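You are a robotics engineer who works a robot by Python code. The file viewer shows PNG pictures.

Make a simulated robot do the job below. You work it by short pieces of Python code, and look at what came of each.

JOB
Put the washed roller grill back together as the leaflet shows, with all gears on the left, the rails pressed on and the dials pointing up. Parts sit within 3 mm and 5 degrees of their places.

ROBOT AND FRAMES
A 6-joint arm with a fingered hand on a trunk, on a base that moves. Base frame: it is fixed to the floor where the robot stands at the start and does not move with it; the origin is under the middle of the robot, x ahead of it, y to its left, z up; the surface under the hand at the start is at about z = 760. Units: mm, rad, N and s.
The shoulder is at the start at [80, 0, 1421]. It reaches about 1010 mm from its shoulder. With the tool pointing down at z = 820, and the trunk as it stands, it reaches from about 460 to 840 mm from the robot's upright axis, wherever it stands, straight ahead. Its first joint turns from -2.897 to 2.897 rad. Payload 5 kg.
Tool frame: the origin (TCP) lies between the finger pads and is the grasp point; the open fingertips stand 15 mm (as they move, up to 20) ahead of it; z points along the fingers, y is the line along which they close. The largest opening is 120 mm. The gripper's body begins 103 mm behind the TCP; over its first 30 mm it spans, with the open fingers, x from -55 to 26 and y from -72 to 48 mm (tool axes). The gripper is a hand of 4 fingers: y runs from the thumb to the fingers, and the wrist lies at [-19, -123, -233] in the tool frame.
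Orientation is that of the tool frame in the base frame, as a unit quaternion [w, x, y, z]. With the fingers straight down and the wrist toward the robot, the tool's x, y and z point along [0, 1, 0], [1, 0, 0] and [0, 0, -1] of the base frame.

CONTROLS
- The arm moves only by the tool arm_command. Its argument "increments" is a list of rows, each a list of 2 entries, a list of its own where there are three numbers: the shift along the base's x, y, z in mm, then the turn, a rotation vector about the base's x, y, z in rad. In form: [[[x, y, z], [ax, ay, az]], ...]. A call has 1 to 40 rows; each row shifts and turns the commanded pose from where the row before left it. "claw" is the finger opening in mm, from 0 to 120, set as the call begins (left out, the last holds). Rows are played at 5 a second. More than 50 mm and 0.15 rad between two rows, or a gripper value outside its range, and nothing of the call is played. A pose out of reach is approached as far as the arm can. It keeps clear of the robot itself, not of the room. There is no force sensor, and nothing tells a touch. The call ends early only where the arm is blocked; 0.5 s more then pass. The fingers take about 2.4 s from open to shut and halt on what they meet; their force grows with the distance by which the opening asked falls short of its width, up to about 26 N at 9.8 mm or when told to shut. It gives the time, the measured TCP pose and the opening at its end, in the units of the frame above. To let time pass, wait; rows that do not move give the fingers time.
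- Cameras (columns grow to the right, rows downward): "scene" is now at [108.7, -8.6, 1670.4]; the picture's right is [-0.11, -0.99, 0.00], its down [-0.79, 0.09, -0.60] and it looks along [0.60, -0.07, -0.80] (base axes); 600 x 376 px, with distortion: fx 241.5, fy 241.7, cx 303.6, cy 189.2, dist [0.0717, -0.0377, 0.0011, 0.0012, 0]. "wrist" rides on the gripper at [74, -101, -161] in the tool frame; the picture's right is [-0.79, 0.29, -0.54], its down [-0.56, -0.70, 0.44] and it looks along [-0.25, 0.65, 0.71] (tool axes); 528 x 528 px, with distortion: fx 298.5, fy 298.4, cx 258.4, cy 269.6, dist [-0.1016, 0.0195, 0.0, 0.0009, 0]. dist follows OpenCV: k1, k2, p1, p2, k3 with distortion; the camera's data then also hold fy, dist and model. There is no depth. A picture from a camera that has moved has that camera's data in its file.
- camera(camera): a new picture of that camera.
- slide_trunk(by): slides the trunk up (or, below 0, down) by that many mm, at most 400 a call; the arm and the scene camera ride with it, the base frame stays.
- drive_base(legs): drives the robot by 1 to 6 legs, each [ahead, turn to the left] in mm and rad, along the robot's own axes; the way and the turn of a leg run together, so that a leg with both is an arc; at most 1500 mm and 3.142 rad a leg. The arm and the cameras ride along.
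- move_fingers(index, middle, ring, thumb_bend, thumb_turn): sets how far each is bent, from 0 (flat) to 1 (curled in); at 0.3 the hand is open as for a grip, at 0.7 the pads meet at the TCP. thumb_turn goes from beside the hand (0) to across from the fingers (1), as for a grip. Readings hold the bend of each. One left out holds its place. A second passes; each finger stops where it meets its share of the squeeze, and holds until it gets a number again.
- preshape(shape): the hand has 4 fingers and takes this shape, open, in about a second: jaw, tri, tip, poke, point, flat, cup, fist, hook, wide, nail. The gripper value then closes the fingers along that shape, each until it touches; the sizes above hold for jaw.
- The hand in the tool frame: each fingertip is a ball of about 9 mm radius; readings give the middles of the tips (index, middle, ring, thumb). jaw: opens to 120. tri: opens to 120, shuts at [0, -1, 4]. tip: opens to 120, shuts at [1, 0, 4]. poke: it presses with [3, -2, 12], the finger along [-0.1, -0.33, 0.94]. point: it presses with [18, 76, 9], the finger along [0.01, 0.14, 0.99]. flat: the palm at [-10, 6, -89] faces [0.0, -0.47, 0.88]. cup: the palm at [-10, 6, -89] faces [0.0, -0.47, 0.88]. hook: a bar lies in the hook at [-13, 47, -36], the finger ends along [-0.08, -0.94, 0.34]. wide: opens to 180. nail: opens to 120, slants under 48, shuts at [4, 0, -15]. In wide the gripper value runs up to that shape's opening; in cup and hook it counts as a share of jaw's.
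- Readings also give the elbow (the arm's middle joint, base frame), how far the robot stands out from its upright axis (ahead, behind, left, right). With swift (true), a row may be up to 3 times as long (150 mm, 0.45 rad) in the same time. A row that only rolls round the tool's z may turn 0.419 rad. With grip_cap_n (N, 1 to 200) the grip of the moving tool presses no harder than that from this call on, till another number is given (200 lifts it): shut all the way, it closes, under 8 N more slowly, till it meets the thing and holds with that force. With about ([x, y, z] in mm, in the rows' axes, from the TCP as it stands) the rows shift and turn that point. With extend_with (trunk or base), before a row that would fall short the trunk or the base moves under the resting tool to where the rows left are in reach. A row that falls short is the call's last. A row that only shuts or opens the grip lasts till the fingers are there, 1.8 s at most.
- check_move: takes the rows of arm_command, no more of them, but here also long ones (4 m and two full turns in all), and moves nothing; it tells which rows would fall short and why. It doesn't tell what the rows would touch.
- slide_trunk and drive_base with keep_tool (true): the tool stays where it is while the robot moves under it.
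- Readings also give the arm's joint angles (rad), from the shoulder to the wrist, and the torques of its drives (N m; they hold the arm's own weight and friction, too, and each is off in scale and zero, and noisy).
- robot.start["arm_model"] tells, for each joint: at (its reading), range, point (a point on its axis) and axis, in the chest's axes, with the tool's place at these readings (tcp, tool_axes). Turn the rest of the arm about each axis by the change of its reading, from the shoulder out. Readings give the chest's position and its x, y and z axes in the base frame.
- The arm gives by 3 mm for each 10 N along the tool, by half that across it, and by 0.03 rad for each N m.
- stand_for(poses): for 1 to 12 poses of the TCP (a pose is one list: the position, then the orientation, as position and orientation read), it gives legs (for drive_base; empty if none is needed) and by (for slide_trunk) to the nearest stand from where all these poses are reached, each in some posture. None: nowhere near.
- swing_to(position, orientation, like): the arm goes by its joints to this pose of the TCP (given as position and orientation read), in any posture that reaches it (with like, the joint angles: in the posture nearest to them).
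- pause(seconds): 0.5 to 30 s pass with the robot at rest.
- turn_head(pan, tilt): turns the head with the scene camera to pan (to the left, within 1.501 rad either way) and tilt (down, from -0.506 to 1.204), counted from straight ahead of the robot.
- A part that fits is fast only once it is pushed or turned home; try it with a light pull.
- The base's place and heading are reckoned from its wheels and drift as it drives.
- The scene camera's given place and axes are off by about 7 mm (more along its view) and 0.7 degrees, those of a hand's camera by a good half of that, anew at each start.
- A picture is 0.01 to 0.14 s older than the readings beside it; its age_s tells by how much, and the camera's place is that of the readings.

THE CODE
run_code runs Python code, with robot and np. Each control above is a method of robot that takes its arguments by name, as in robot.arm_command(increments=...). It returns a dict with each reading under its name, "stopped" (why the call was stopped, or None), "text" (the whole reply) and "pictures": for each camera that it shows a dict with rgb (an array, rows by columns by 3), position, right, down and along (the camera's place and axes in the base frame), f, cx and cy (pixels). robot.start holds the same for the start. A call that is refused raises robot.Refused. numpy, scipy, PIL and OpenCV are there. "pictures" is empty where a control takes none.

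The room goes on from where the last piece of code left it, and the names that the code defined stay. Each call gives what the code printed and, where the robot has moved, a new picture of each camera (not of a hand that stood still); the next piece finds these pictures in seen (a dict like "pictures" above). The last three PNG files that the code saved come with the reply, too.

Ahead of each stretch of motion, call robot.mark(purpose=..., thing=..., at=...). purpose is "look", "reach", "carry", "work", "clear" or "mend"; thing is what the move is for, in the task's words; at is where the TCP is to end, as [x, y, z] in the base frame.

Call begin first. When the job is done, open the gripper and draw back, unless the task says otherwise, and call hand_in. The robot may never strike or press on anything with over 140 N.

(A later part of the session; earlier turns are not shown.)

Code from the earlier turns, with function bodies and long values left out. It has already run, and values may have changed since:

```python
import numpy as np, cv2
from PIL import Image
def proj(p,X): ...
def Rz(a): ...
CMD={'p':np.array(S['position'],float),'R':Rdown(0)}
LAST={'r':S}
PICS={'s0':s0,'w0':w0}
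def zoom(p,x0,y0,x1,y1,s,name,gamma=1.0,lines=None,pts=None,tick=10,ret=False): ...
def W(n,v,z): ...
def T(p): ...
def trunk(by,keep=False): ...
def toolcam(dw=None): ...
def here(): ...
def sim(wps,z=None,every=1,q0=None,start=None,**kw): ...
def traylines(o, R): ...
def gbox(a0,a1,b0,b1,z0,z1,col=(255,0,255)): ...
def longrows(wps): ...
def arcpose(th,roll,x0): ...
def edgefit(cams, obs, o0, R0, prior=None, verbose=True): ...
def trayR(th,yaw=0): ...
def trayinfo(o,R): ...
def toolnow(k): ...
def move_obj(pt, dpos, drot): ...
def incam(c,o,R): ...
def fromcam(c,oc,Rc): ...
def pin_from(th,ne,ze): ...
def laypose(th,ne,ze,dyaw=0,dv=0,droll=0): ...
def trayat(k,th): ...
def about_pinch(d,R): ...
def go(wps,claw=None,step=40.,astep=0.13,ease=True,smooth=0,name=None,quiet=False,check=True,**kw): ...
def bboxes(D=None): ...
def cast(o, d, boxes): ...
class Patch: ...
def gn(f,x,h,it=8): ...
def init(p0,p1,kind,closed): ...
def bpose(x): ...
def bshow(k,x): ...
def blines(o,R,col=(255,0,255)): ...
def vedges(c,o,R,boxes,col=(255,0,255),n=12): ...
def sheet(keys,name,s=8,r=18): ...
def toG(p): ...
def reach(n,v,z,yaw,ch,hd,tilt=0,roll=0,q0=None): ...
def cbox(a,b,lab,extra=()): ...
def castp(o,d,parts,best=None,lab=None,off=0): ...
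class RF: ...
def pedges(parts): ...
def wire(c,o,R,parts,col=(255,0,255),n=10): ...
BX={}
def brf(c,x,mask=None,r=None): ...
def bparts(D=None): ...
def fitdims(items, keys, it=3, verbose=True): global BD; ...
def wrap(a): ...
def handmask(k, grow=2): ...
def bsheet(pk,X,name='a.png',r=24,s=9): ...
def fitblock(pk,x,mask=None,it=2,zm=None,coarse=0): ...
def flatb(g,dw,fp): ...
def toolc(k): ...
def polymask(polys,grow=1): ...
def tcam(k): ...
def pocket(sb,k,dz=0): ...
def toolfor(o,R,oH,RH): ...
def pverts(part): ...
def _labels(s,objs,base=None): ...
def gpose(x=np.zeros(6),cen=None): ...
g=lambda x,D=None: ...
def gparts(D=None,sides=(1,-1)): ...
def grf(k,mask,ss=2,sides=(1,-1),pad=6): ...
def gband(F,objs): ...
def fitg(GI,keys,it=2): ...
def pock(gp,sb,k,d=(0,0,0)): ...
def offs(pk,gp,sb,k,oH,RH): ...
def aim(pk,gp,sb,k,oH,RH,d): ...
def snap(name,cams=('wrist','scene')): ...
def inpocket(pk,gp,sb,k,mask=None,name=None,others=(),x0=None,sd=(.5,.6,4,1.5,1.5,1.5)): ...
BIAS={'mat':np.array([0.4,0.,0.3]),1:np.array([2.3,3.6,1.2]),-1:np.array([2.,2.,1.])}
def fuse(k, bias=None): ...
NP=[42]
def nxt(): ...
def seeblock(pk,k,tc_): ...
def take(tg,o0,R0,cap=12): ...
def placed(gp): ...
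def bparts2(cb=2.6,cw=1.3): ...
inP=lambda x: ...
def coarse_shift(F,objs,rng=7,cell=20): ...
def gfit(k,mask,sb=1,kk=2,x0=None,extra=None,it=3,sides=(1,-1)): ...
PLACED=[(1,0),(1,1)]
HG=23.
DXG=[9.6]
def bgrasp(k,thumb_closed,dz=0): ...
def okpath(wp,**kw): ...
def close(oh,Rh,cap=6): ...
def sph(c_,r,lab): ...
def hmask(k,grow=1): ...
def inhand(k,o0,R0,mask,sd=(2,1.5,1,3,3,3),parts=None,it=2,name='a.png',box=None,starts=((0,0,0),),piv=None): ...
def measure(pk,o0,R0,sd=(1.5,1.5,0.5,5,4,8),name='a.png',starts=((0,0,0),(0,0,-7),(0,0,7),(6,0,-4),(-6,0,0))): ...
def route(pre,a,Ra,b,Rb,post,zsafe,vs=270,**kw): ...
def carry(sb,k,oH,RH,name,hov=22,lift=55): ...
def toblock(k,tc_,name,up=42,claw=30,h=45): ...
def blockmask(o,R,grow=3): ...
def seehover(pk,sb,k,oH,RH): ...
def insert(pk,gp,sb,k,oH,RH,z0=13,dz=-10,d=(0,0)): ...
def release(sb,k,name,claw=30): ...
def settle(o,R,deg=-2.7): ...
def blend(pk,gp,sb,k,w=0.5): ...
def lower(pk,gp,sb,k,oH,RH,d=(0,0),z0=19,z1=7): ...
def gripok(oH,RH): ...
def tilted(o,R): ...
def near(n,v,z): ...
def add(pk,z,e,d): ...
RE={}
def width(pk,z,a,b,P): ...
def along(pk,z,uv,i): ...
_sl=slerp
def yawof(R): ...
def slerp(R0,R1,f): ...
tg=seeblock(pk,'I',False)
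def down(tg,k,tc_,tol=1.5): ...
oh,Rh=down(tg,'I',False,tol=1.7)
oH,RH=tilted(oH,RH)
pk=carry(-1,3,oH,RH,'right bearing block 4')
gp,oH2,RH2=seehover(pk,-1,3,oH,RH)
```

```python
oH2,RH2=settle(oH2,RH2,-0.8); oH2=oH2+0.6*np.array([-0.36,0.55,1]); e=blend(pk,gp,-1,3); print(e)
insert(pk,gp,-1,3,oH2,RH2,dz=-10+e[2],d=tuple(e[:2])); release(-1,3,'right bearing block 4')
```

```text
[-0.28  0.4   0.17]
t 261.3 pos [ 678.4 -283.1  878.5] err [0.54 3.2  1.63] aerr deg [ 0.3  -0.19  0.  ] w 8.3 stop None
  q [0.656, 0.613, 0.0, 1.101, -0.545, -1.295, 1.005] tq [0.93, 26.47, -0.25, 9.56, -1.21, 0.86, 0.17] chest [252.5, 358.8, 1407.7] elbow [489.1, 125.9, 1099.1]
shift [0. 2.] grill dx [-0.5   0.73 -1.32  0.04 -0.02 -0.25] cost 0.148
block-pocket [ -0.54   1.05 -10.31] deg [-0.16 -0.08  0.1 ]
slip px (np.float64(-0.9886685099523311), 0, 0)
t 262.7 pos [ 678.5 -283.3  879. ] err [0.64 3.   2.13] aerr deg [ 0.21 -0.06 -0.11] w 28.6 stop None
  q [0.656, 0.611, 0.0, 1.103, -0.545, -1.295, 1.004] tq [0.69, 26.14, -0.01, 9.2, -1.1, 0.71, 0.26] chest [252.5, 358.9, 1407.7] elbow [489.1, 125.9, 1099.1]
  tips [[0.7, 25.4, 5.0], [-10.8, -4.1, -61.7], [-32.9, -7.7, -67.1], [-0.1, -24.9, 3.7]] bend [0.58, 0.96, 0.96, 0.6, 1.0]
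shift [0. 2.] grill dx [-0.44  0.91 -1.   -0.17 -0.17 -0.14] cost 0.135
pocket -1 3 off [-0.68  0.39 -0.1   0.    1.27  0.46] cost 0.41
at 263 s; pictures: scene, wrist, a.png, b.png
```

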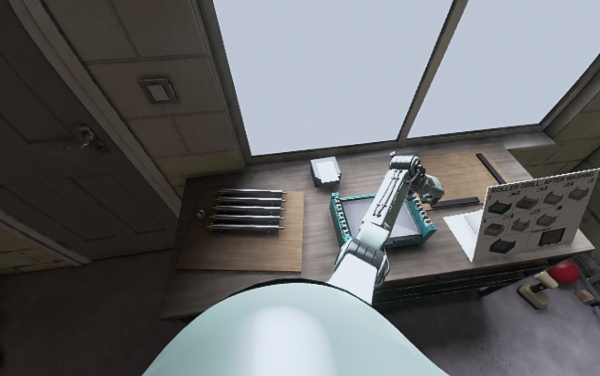

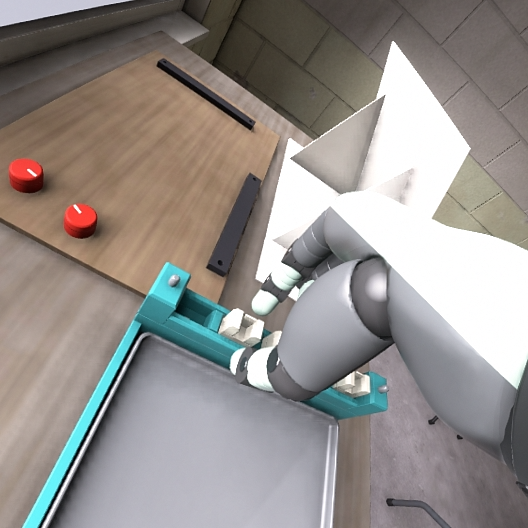

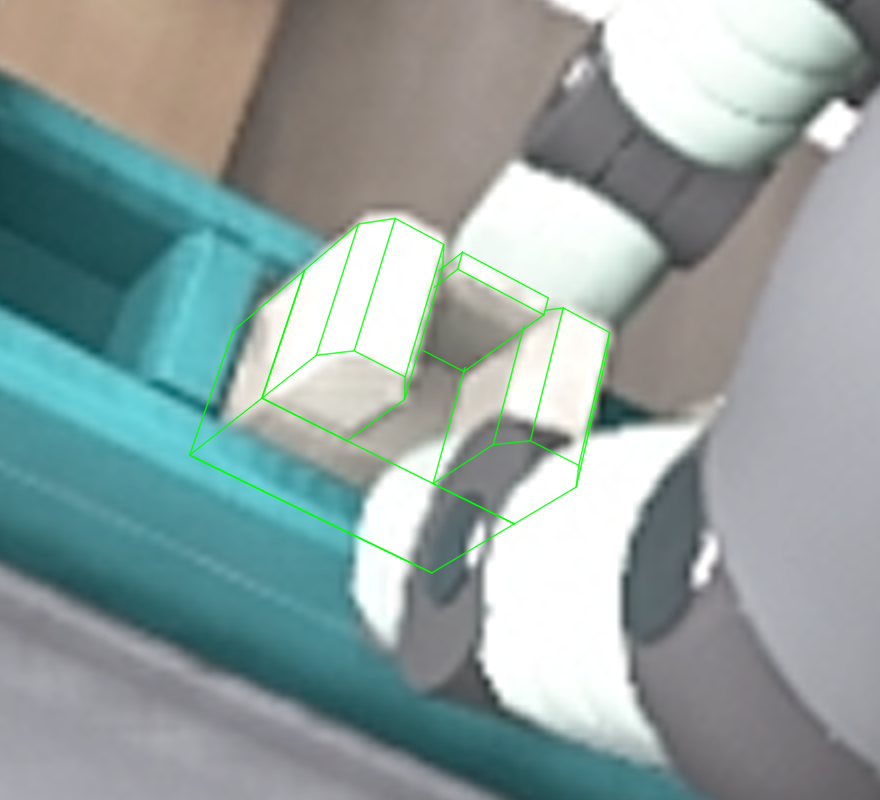

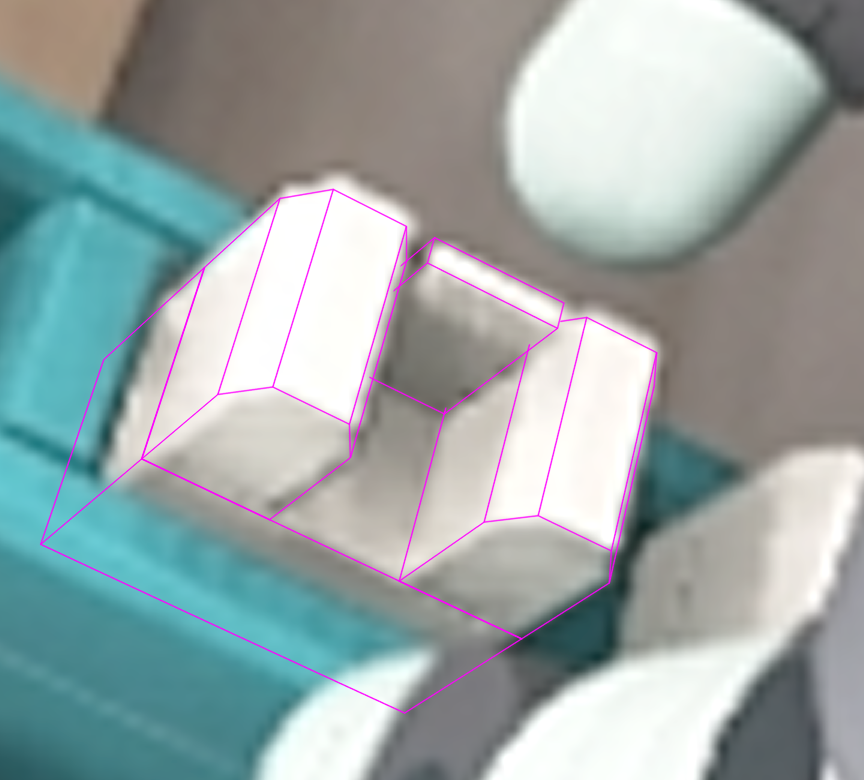

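```python
BX['H'][:2]+=W(0,-1.5,0)[:2]; BIAS['mat']=np.array([-0.5,2.5,2.0])
pk=toblock('H',False,'right bearing block 5',claw=24); tg=seeblock(pk,'H',False)
```

```text
bow 0
t 267.6 pos [1003.1  505.9  837.5] err [-0.65  4.61 -1.6 ] aerr deg [-0.27  0.24 -0.06] w 25.6 stop None
  q [-0.391, 0.595, 0.0, 1.03, 0.407, -1.119, -0.721] tq [1.47, 25.61, -0.38, 9.73, 0.96, 0.89, 0.15] chest [252.5, 359.3, 1407.7] elbow [588.0, 369.2, 1089.8]
H moved [0.71 2.04] -0.2 cost 0.35
tool-cmd [-0.9   3.6   0.05]
at 268 s; pictures: scene, wrist, a.png
```

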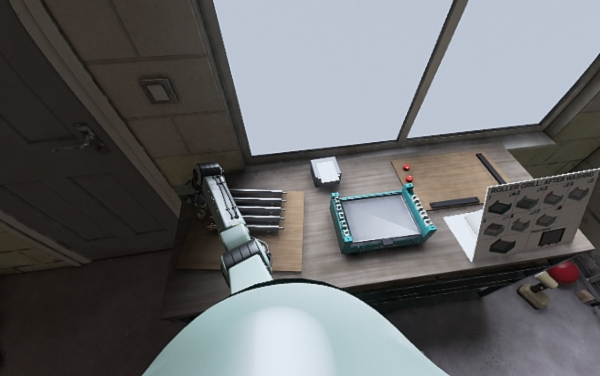

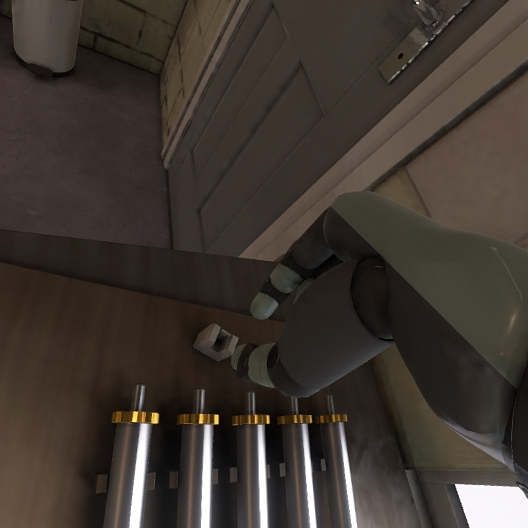

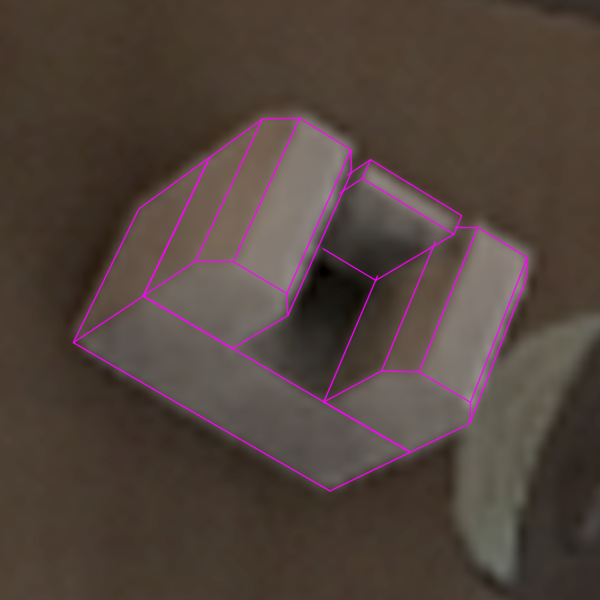

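```python
p,R=tg; p=p+[-0.9,3.6,0]
for i in (1,2): print('stub in tool',(R.T@(RE[i,'L']-p)).round(1))
tg=(tg[0]-[0,0,0.7],tg[1])
oh,Rh=down(tg,'H',False,tol=1.7); oH,RH=close(oh,Rh); gripok(oH,RH)
```

```text
stub in tool [  6.6 -42.4   8. ]
stub in tool [-34.2 -26.1   8.8]
block in tool [10.2  1.5 28.2] err [1.4 1.3 1. ] cost 0.22 tool-cmd [-0.5  1.9  1.8] tips [0.4, 20.5, 5.5] [0.2, -21.2, 3.2]
t 270.1 pos [1004.3  504.3  796.8] err [-1.03  2.3   1.45] aerr deg [-0.12  0.3  -0.06] w 11.6 stop None
  q [-0.389, 0.621, 0.0, 0.86, 0.442, -0.991, -0.789] tq [1.03, 25.89, -0.62, 9.27, 0.86, 0.73, 0.21] chest [252.5, 359.2, 1407.7] elbow [595.7, 368.9, 1098.0]
  tips [[1.9, 14.5, 4.7], [-12.3, -5.2, -61.6], [-32.9, -8.5, -70.4], [0.3, -13.6, 3.1]] bend [0.66, 0.96, 0.98, 0.66, 1.0]
starts [179. 229. 180. 184. 179.] [[3.0, -0.0, -3.0], [5.0, 2.0, -4.0], [4.0, -0.0, -3.0], [4.0, 0.0, -2.0], [3.0, -0.0, -3.0]]
dx [ 0.25  1.39 -0.91  3.26 -0.08 -2.62] cost 0.12 bottom [10.4   1.12 27.38]
in hand deg [ 2.9 -0.2 -1.8] index [ 9.  11.9 23.3] thumb [  9.7 -16.2  23.5]
at 270 s; pictures: scene, wrist, a.png
```

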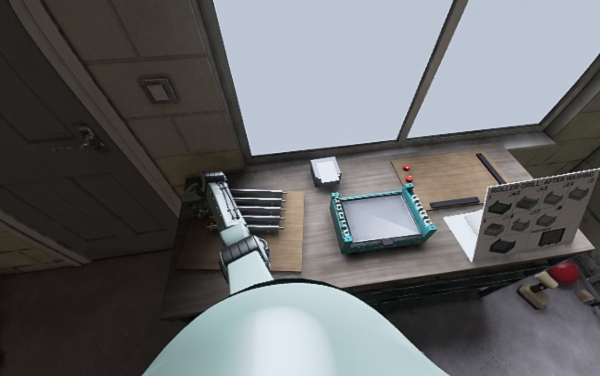

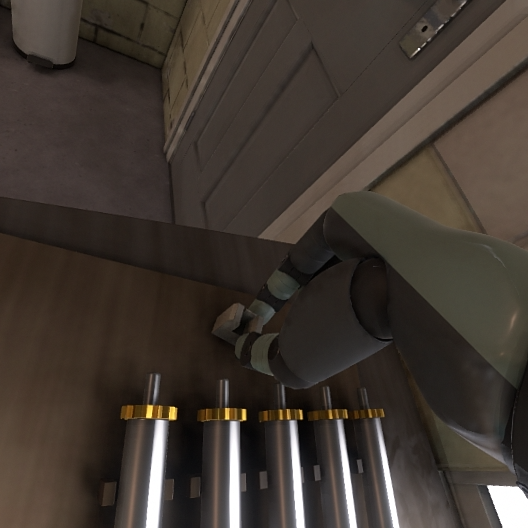

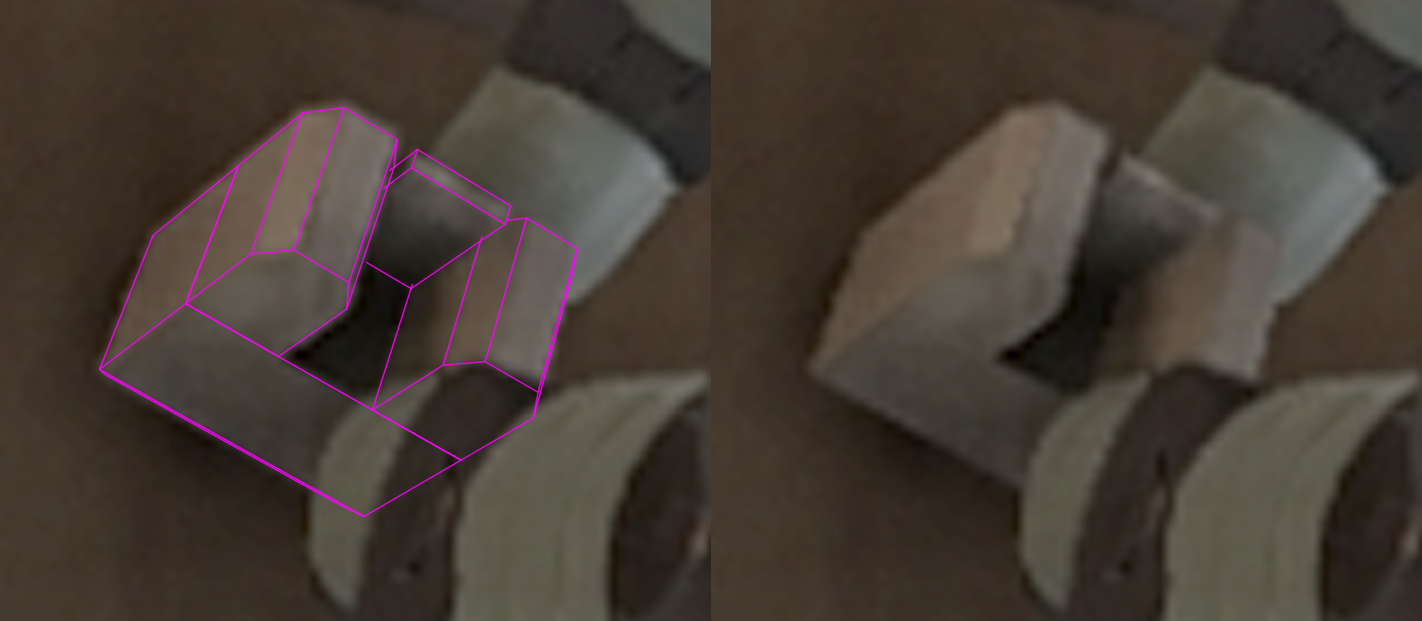

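```python
import inspect, time
oH,RH=tilted(oH,RH)
pk=carry(-1,4,oH,RH,'right bearing block 5',hov=23,lift=62)
gp,oH2,RH2=seehover(pk,-1,4,oH,RH)
```

```text
bow 0
t 275.2 pos [ 710.2 -289.9  909.8] err [-0.77  2.25 -0.81] aerr deg [ 0.44 -0.25 -0.14] w 10.3 stop None
  q [0.618, 0.717, 0.0, 1.011, -0.564, -1.349, 1.014] tq [0.92, 26.98, -0.36, 9.12, -1.25, 0.8, 0.16] chest [252.5, 358.9, 1407.7] elbow [515.7, 107.4, 1124.7]
starts [1156. 1178. 1146. 1167. 1125. 1153.] [[-0.0, -2.0, 3.0], [-1.0, -2.0, 3.0], [-1.0, -2.0, 3.0], [-1.0, -2.0, 3.0], [-1.0, -2.0, 3.0], [-1.0, -2.0, 2.0]]
dx [ 0.84 -0.15 -0.35 -0.4  -1.85  2.87] cost 0.7 bottom [10.46  1.47 27.3 ]
in hand deg [ 2.  -2.  -1.1] index [ 9.6 12.1 22.7] thumb [ 10.  -16.2  23.6]
shift [1. 2.] grill dx [-1.44  0.87 -0.33  0.07  0.11 -0.23] cost 0.171
block-pocket [-0.83  0.62 23.05] deg [ 0.2   1.5  -2.75]
bias [-0.22  1.39  1.87]
at 275 s; pictures: scene, wrist, a.png, b.png
```

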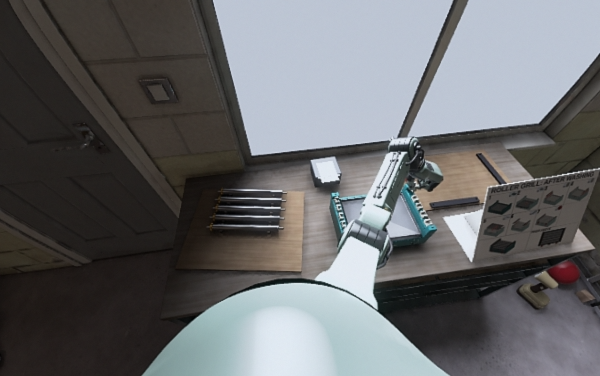

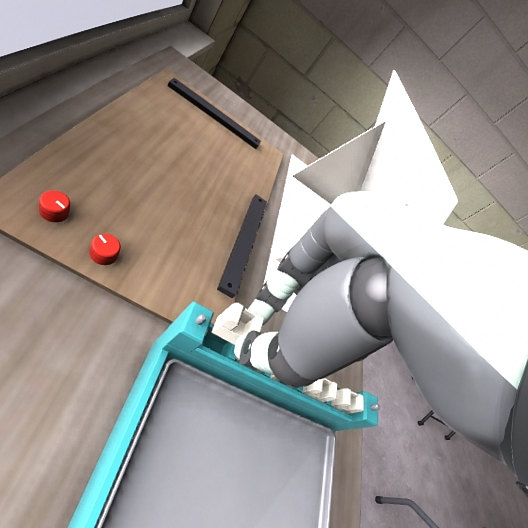

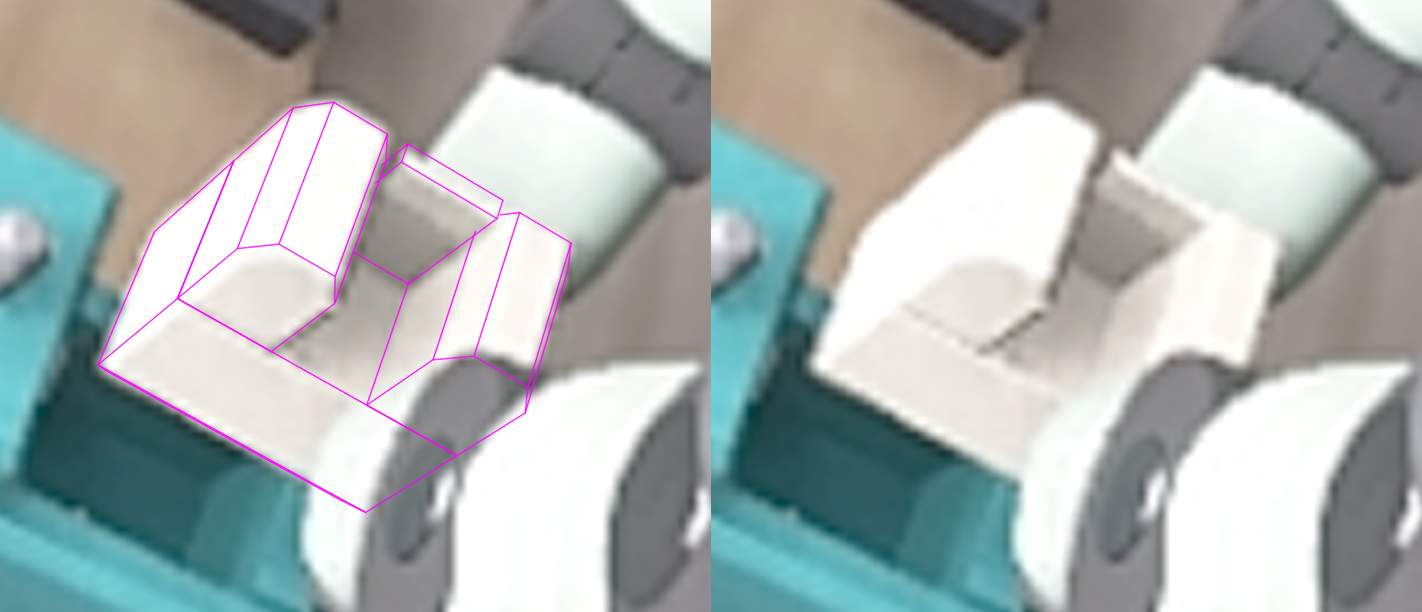

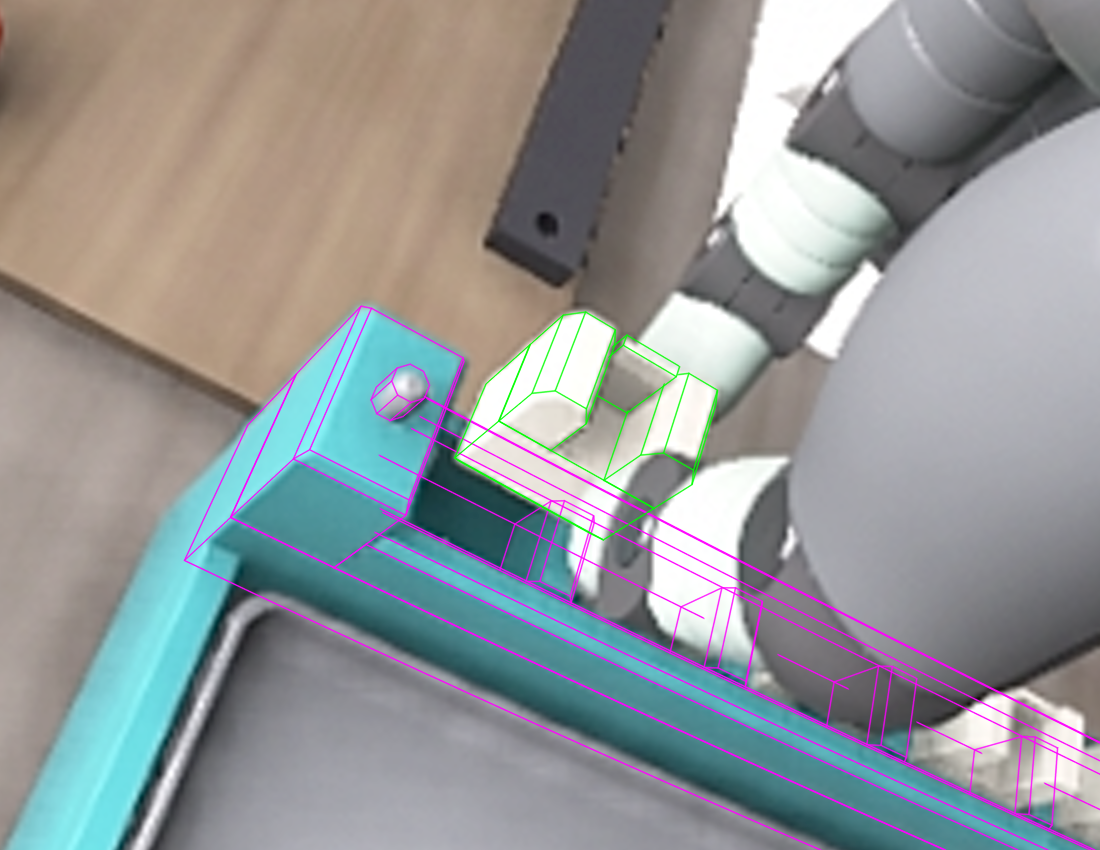

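```python
oH2,RH2=settle(oH2,RH2,-0.8); e=blend(pk,gp,-1,4); print(e)
insert(pk,gp,-1,4,oH2,RH2,z0=19,dz=-9.5+e[2],d=(e[0]-0.5,e[1]))
```

```text
[-0.42  0.4  -0.02]
t 276.7 pos [ 709.1 -289.4  878.4] err [-0.76  3.08  0.66] aerr deg [ 0.4  -0.42 -0.18] w 10.3 stop None
  q [0.63, 0.684, 0.0, 0.974, -0.548, -1.244, 1.03] tq [0.71, 27.28, -0.17, 9.5, -1.15, 0.66, 0.2] chest [252.5, 358.9, 1407.7] elbow [508.6, 113.7, 1111.7]
shift [0. 1.] grill dx [-0.51  0.6   0.01  0.22  0.1  -0.22] cost 0.157
block-pocket [-0.77  0.66 -9.92] deg [-0.04 -0.23 -0.04]
slip px (np.float64(-0.7507132462146959), 0, 0)
at 277 s; pictures: scene, wrist, a.png
```

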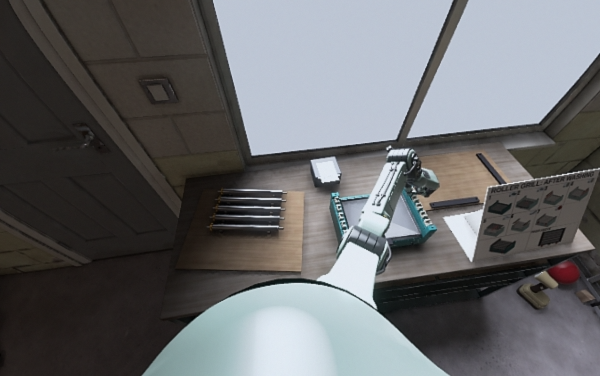

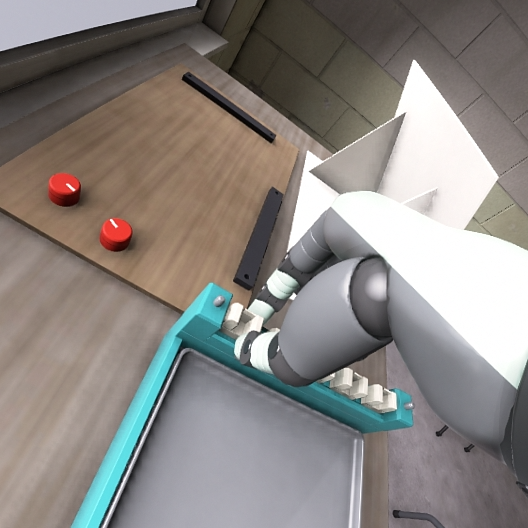

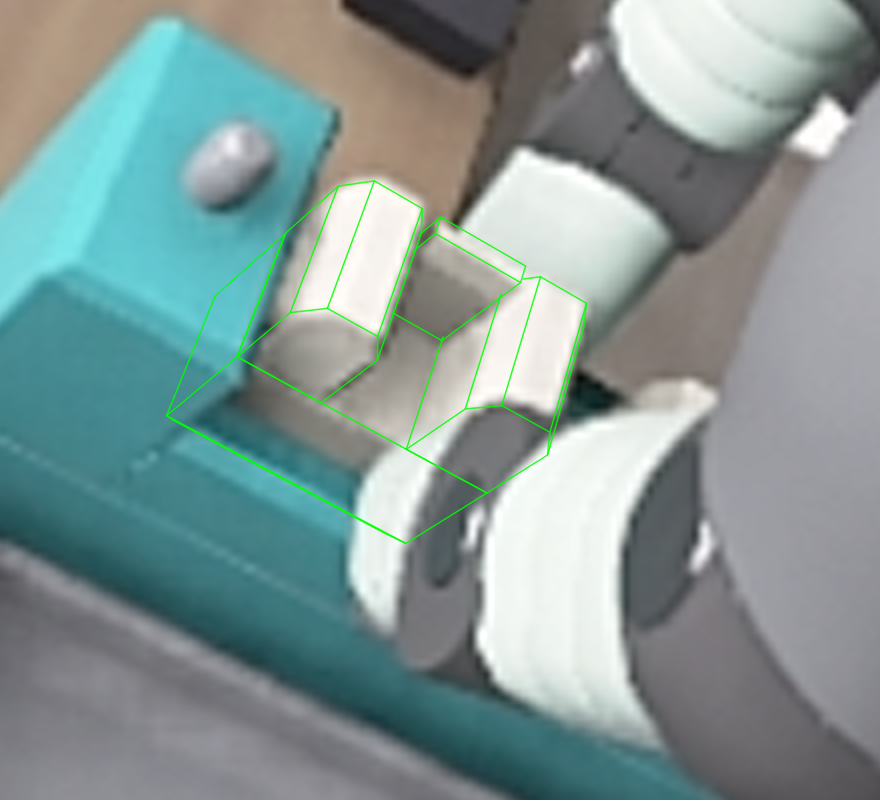

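```python
x=release(-1,4,'right bearing block 5'); print(x, PLACED, NP)
```

```text
t 278.4 pos [ 709.  -289.3  878.6] err [-0.86  3.18  0.86] aerr deg [ 0.4  -0.42 -0.18] w 28.6 stop None
  q [0.63, 0.682, 0.0, 0.974, -0.548, -1.244, 1.03] tq [0.9, 27.37, -0.33, 9.61, -1.08, 0.68, 0.25] chest [252.5, 358.9, 1407.7] elbow [508.6, 113.7, 1111.7]
  tips [[1.0, 24.0, 5.1], [-11.0, -5.3, -56.2], [-33.0, -8.0, -66.0], [-0.5, -25.2, 4.1]] bend [0.59, 0.93, 0.95, 0.6, 1.0]
shift [0. 1.] grill dx [-0.53  0.78  0.27  0.07  0.   -0.13] cost 0.17
pocket -1 4 off [-0.79 -0.3  -1.47  0.06 -0.22 -0.52] cost 0.38
[-0.79 -0.3  -1.47  0.06 -0.22 -0.52] [(1, 0), (1, 1), (1, 2), (1, 3), (1, 4), (-1, 1), (-1, 0), (-1, 2), (-1, 3), (-1, 4)] [108]
at 278 s; pictures: scene, wrist, b.png
```

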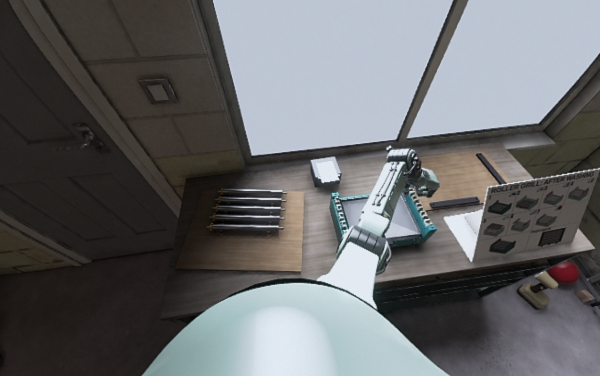

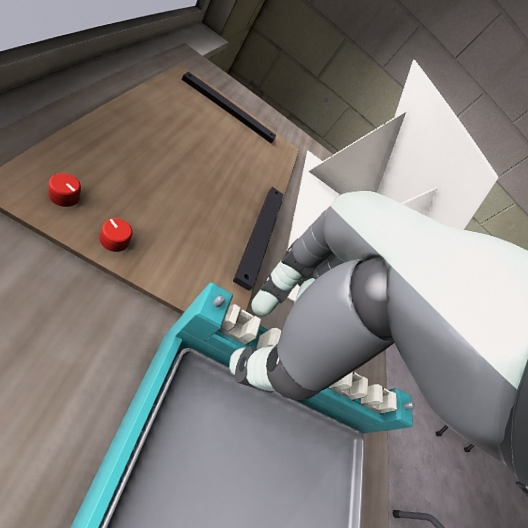

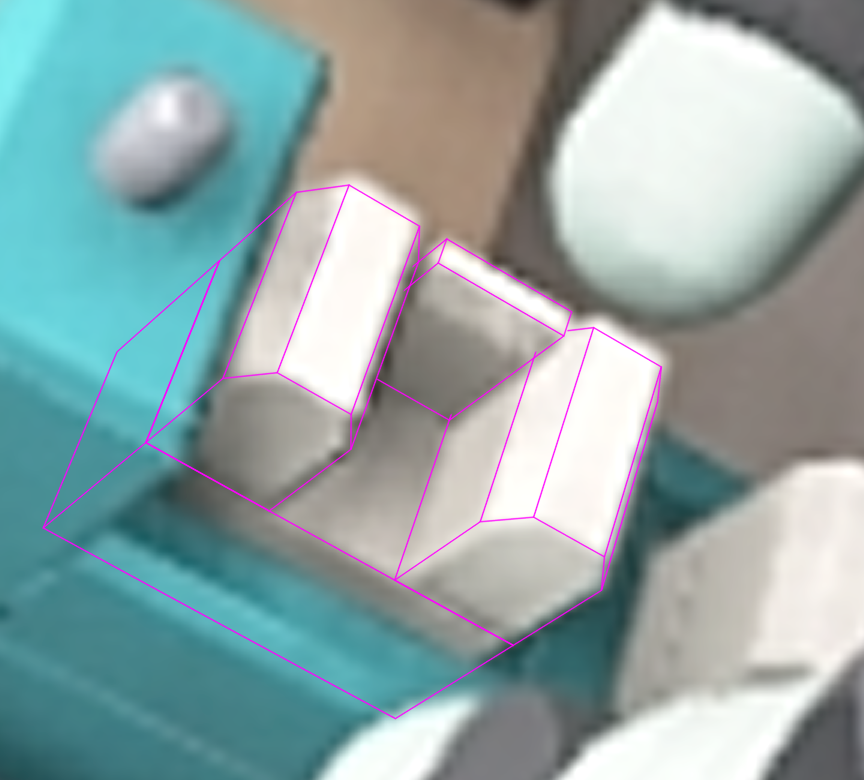

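```python
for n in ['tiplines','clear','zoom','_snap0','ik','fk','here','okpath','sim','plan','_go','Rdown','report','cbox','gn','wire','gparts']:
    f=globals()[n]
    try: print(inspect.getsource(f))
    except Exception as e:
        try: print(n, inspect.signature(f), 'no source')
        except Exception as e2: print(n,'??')
ims=[]
for k in ['w3','w4','w9','w13','w102','w108']:
    print(k,PICS[k]['rd']['fingertips'])
    tc=toolcam(); tc['rgb']=PICS[k]['rgb']
    ims.append(zoom(tc,170,170,370,430,3,'',0.8,pts=proj(tc,np.array(PICS[k]['rd']['fingertips'])),ret=True))
Image.fromarray(np.vstack([np.hstack(ims[:3]),np.hstack(ims[3:])])).save('a.png')
```

```text
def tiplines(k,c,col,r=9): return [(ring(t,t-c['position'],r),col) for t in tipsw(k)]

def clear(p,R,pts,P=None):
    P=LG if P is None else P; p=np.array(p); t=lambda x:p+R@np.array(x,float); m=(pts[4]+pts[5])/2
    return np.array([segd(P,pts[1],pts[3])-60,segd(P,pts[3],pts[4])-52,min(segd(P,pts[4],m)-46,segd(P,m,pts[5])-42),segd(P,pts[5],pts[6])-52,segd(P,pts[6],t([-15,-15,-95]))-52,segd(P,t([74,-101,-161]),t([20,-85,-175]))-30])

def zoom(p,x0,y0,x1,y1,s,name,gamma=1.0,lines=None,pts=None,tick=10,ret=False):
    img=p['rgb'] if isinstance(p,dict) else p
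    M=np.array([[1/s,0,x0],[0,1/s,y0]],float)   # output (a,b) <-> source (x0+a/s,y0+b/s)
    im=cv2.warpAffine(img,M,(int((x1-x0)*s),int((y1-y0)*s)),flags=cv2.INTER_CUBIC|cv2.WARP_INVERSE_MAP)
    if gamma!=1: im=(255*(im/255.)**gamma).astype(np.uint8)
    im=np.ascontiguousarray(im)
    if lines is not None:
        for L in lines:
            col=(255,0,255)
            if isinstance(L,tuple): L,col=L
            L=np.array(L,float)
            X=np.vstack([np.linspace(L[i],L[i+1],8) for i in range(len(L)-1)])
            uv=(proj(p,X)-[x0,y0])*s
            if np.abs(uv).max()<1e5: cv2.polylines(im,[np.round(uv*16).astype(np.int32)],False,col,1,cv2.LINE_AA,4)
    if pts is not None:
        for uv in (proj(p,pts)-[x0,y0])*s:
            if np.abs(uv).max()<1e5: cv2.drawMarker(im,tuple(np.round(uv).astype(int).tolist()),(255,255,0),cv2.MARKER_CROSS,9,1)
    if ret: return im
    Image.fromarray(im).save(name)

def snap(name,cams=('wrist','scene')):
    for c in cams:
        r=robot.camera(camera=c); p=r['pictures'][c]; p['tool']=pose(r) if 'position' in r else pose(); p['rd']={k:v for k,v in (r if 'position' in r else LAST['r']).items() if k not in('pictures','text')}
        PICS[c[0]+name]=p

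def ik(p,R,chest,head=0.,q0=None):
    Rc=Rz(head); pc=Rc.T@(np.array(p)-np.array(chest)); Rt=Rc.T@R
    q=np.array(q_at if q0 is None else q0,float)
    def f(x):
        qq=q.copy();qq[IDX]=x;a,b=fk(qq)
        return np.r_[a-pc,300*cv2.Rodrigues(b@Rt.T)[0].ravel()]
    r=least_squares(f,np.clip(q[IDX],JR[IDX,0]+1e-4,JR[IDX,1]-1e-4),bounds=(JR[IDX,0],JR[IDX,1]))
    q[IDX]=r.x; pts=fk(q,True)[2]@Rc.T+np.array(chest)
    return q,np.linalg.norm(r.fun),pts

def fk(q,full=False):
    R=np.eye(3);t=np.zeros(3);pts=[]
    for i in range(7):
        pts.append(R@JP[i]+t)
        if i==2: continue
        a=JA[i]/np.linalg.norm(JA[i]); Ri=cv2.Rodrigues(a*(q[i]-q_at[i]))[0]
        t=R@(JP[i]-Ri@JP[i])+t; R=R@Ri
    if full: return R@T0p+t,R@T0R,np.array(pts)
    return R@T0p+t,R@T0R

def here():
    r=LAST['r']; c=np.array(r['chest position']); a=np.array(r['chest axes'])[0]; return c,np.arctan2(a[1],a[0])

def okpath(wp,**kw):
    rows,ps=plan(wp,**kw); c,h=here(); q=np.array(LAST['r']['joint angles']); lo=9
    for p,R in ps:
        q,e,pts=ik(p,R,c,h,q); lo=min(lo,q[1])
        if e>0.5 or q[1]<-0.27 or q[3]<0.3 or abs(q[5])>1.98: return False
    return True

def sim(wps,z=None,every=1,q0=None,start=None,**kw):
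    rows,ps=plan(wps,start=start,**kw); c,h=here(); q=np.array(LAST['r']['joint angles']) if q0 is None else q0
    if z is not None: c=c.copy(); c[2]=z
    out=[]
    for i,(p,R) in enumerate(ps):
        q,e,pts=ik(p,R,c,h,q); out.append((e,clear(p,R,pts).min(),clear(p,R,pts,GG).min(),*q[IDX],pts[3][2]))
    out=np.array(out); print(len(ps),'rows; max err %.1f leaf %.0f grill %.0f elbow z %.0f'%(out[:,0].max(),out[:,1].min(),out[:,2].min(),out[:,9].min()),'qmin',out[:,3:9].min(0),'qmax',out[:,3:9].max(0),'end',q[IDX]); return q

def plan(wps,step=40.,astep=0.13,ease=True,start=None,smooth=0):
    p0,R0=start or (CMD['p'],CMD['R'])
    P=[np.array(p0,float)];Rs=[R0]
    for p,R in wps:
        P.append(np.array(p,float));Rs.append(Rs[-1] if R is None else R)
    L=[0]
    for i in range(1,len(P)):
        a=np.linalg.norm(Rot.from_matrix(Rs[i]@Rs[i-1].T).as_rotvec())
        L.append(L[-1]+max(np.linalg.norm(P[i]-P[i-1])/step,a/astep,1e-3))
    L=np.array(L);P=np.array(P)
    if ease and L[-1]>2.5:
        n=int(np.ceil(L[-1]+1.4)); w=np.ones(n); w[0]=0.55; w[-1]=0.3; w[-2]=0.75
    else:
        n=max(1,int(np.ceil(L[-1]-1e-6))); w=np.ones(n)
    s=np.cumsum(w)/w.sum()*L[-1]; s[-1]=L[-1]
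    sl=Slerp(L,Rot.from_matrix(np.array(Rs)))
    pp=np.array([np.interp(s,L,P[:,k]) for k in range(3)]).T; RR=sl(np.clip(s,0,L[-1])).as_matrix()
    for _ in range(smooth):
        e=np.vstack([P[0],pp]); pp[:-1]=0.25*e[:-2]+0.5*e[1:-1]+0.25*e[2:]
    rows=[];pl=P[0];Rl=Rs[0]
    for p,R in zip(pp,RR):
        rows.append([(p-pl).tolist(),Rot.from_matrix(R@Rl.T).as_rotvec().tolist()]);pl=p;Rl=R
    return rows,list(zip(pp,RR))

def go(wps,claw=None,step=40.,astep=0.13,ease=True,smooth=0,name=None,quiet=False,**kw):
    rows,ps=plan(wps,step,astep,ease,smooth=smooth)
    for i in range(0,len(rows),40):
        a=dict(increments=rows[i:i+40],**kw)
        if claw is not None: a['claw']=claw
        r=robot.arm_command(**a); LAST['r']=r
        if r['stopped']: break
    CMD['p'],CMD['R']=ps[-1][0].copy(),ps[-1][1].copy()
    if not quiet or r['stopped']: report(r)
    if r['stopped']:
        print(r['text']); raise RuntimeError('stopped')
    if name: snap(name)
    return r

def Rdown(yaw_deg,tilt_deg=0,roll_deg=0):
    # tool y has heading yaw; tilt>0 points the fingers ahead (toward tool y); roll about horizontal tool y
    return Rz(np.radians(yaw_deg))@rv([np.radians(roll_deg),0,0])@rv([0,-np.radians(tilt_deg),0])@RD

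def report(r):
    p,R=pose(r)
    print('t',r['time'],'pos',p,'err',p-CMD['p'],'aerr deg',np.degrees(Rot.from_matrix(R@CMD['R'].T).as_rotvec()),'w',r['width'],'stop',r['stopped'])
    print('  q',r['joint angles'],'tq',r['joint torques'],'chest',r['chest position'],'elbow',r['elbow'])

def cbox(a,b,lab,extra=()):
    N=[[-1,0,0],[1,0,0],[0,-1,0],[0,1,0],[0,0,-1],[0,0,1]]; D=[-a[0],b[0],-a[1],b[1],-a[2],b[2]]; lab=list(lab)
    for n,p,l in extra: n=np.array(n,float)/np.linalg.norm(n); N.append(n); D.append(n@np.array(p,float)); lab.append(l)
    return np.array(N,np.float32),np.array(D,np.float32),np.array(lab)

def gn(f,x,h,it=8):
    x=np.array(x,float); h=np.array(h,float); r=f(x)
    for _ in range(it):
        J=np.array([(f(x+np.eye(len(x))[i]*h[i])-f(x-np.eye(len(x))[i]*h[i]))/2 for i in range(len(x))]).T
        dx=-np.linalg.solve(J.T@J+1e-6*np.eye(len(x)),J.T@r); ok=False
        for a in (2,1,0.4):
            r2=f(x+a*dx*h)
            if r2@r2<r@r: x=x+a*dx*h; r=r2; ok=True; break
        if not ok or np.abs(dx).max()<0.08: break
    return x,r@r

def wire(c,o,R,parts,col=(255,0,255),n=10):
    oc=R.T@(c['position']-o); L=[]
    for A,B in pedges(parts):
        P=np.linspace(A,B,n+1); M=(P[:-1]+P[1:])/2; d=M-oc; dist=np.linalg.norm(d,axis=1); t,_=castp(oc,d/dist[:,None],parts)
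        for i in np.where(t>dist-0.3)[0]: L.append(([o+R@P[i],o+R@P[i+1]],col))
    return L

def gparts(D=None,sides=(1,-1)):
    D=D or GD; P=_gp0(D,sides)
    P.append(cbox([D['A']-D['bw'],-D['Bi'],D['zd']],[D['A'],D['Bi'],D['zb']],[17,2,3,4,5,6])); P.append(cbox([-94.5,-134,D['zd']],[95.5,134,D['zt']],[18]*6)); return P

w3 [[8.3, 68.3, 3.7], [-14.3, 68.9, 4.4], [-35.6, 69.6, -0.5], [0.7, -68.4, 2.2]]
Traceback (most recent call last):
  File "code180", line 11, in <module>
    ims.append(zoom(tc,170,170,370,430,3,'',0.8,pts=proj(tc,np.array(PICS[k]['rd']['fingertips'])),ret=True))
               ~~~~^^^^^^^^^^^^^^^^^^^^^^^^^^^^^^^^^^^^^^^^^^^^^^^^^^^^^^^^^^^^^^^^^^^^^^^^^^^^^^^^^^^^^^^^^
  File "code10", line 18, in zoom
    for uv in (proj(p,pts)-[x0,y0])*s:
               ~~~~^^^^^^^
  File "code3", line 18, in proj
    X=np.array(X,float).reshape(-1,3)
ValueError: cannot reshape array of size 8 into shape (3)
at 278 s; pictures: none, as the robot has not moved
```

```python
ims=[]
for k in ['w3','w4','w9','w13','w102','w108']:
    print(k,PICS[k]['rd']['fingertips'])
    tc=toolcam(); tc['rgb']=PICS[k]['rgb']
    ims.append(zoom(tc,170,170,370,430,3,'',0.8,pts=np.array(PICS[k]['rd']['fingertips']),ret=True))
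Image.fromarray(np.vstack([np.hstack(ims[:3]),np.hstack(ims[3:])])).save('a.png')
```

```text
w3 [[8.3, 68.3, 3.7], [-14.3, 68.9, 4.4], [-35.6, 69.6, -0.5], [0.7, -68.4, 2.2]]
w4 [[11.3, 32.3, 6.2], [-10.6, 32.4, 5.2], [-32.7, -8.6, -64.9], [-0.3, -33.0, 2.9]]
w9 [[-0.3, 33.6, 5.1], [-12.2, -4.3, -56.7], [-33.3, -8.1, -64.8], [-0.4, -35.6, 4.1]]
w13 [[2.8, 23.1, 4.5], [-11.1, -2.6, -69.5], [-34.0, -5.3, -76.7], [1.6, -25.2, 2.9]]
w102 [[0.7, 25.4, 5.0], [-10.8, -4.1, -61.7], [-32.9, -7.7, -67.1], [-0.1, -24.9, 3.7]]
w108 [[1.0, 24.0, 5.1], [-11.0, -5.3, -56.2], [-33.0, -8.0, -66.0], [-0.5, -25.2, 4.1]]
at 278 s; pictures: a.png
```

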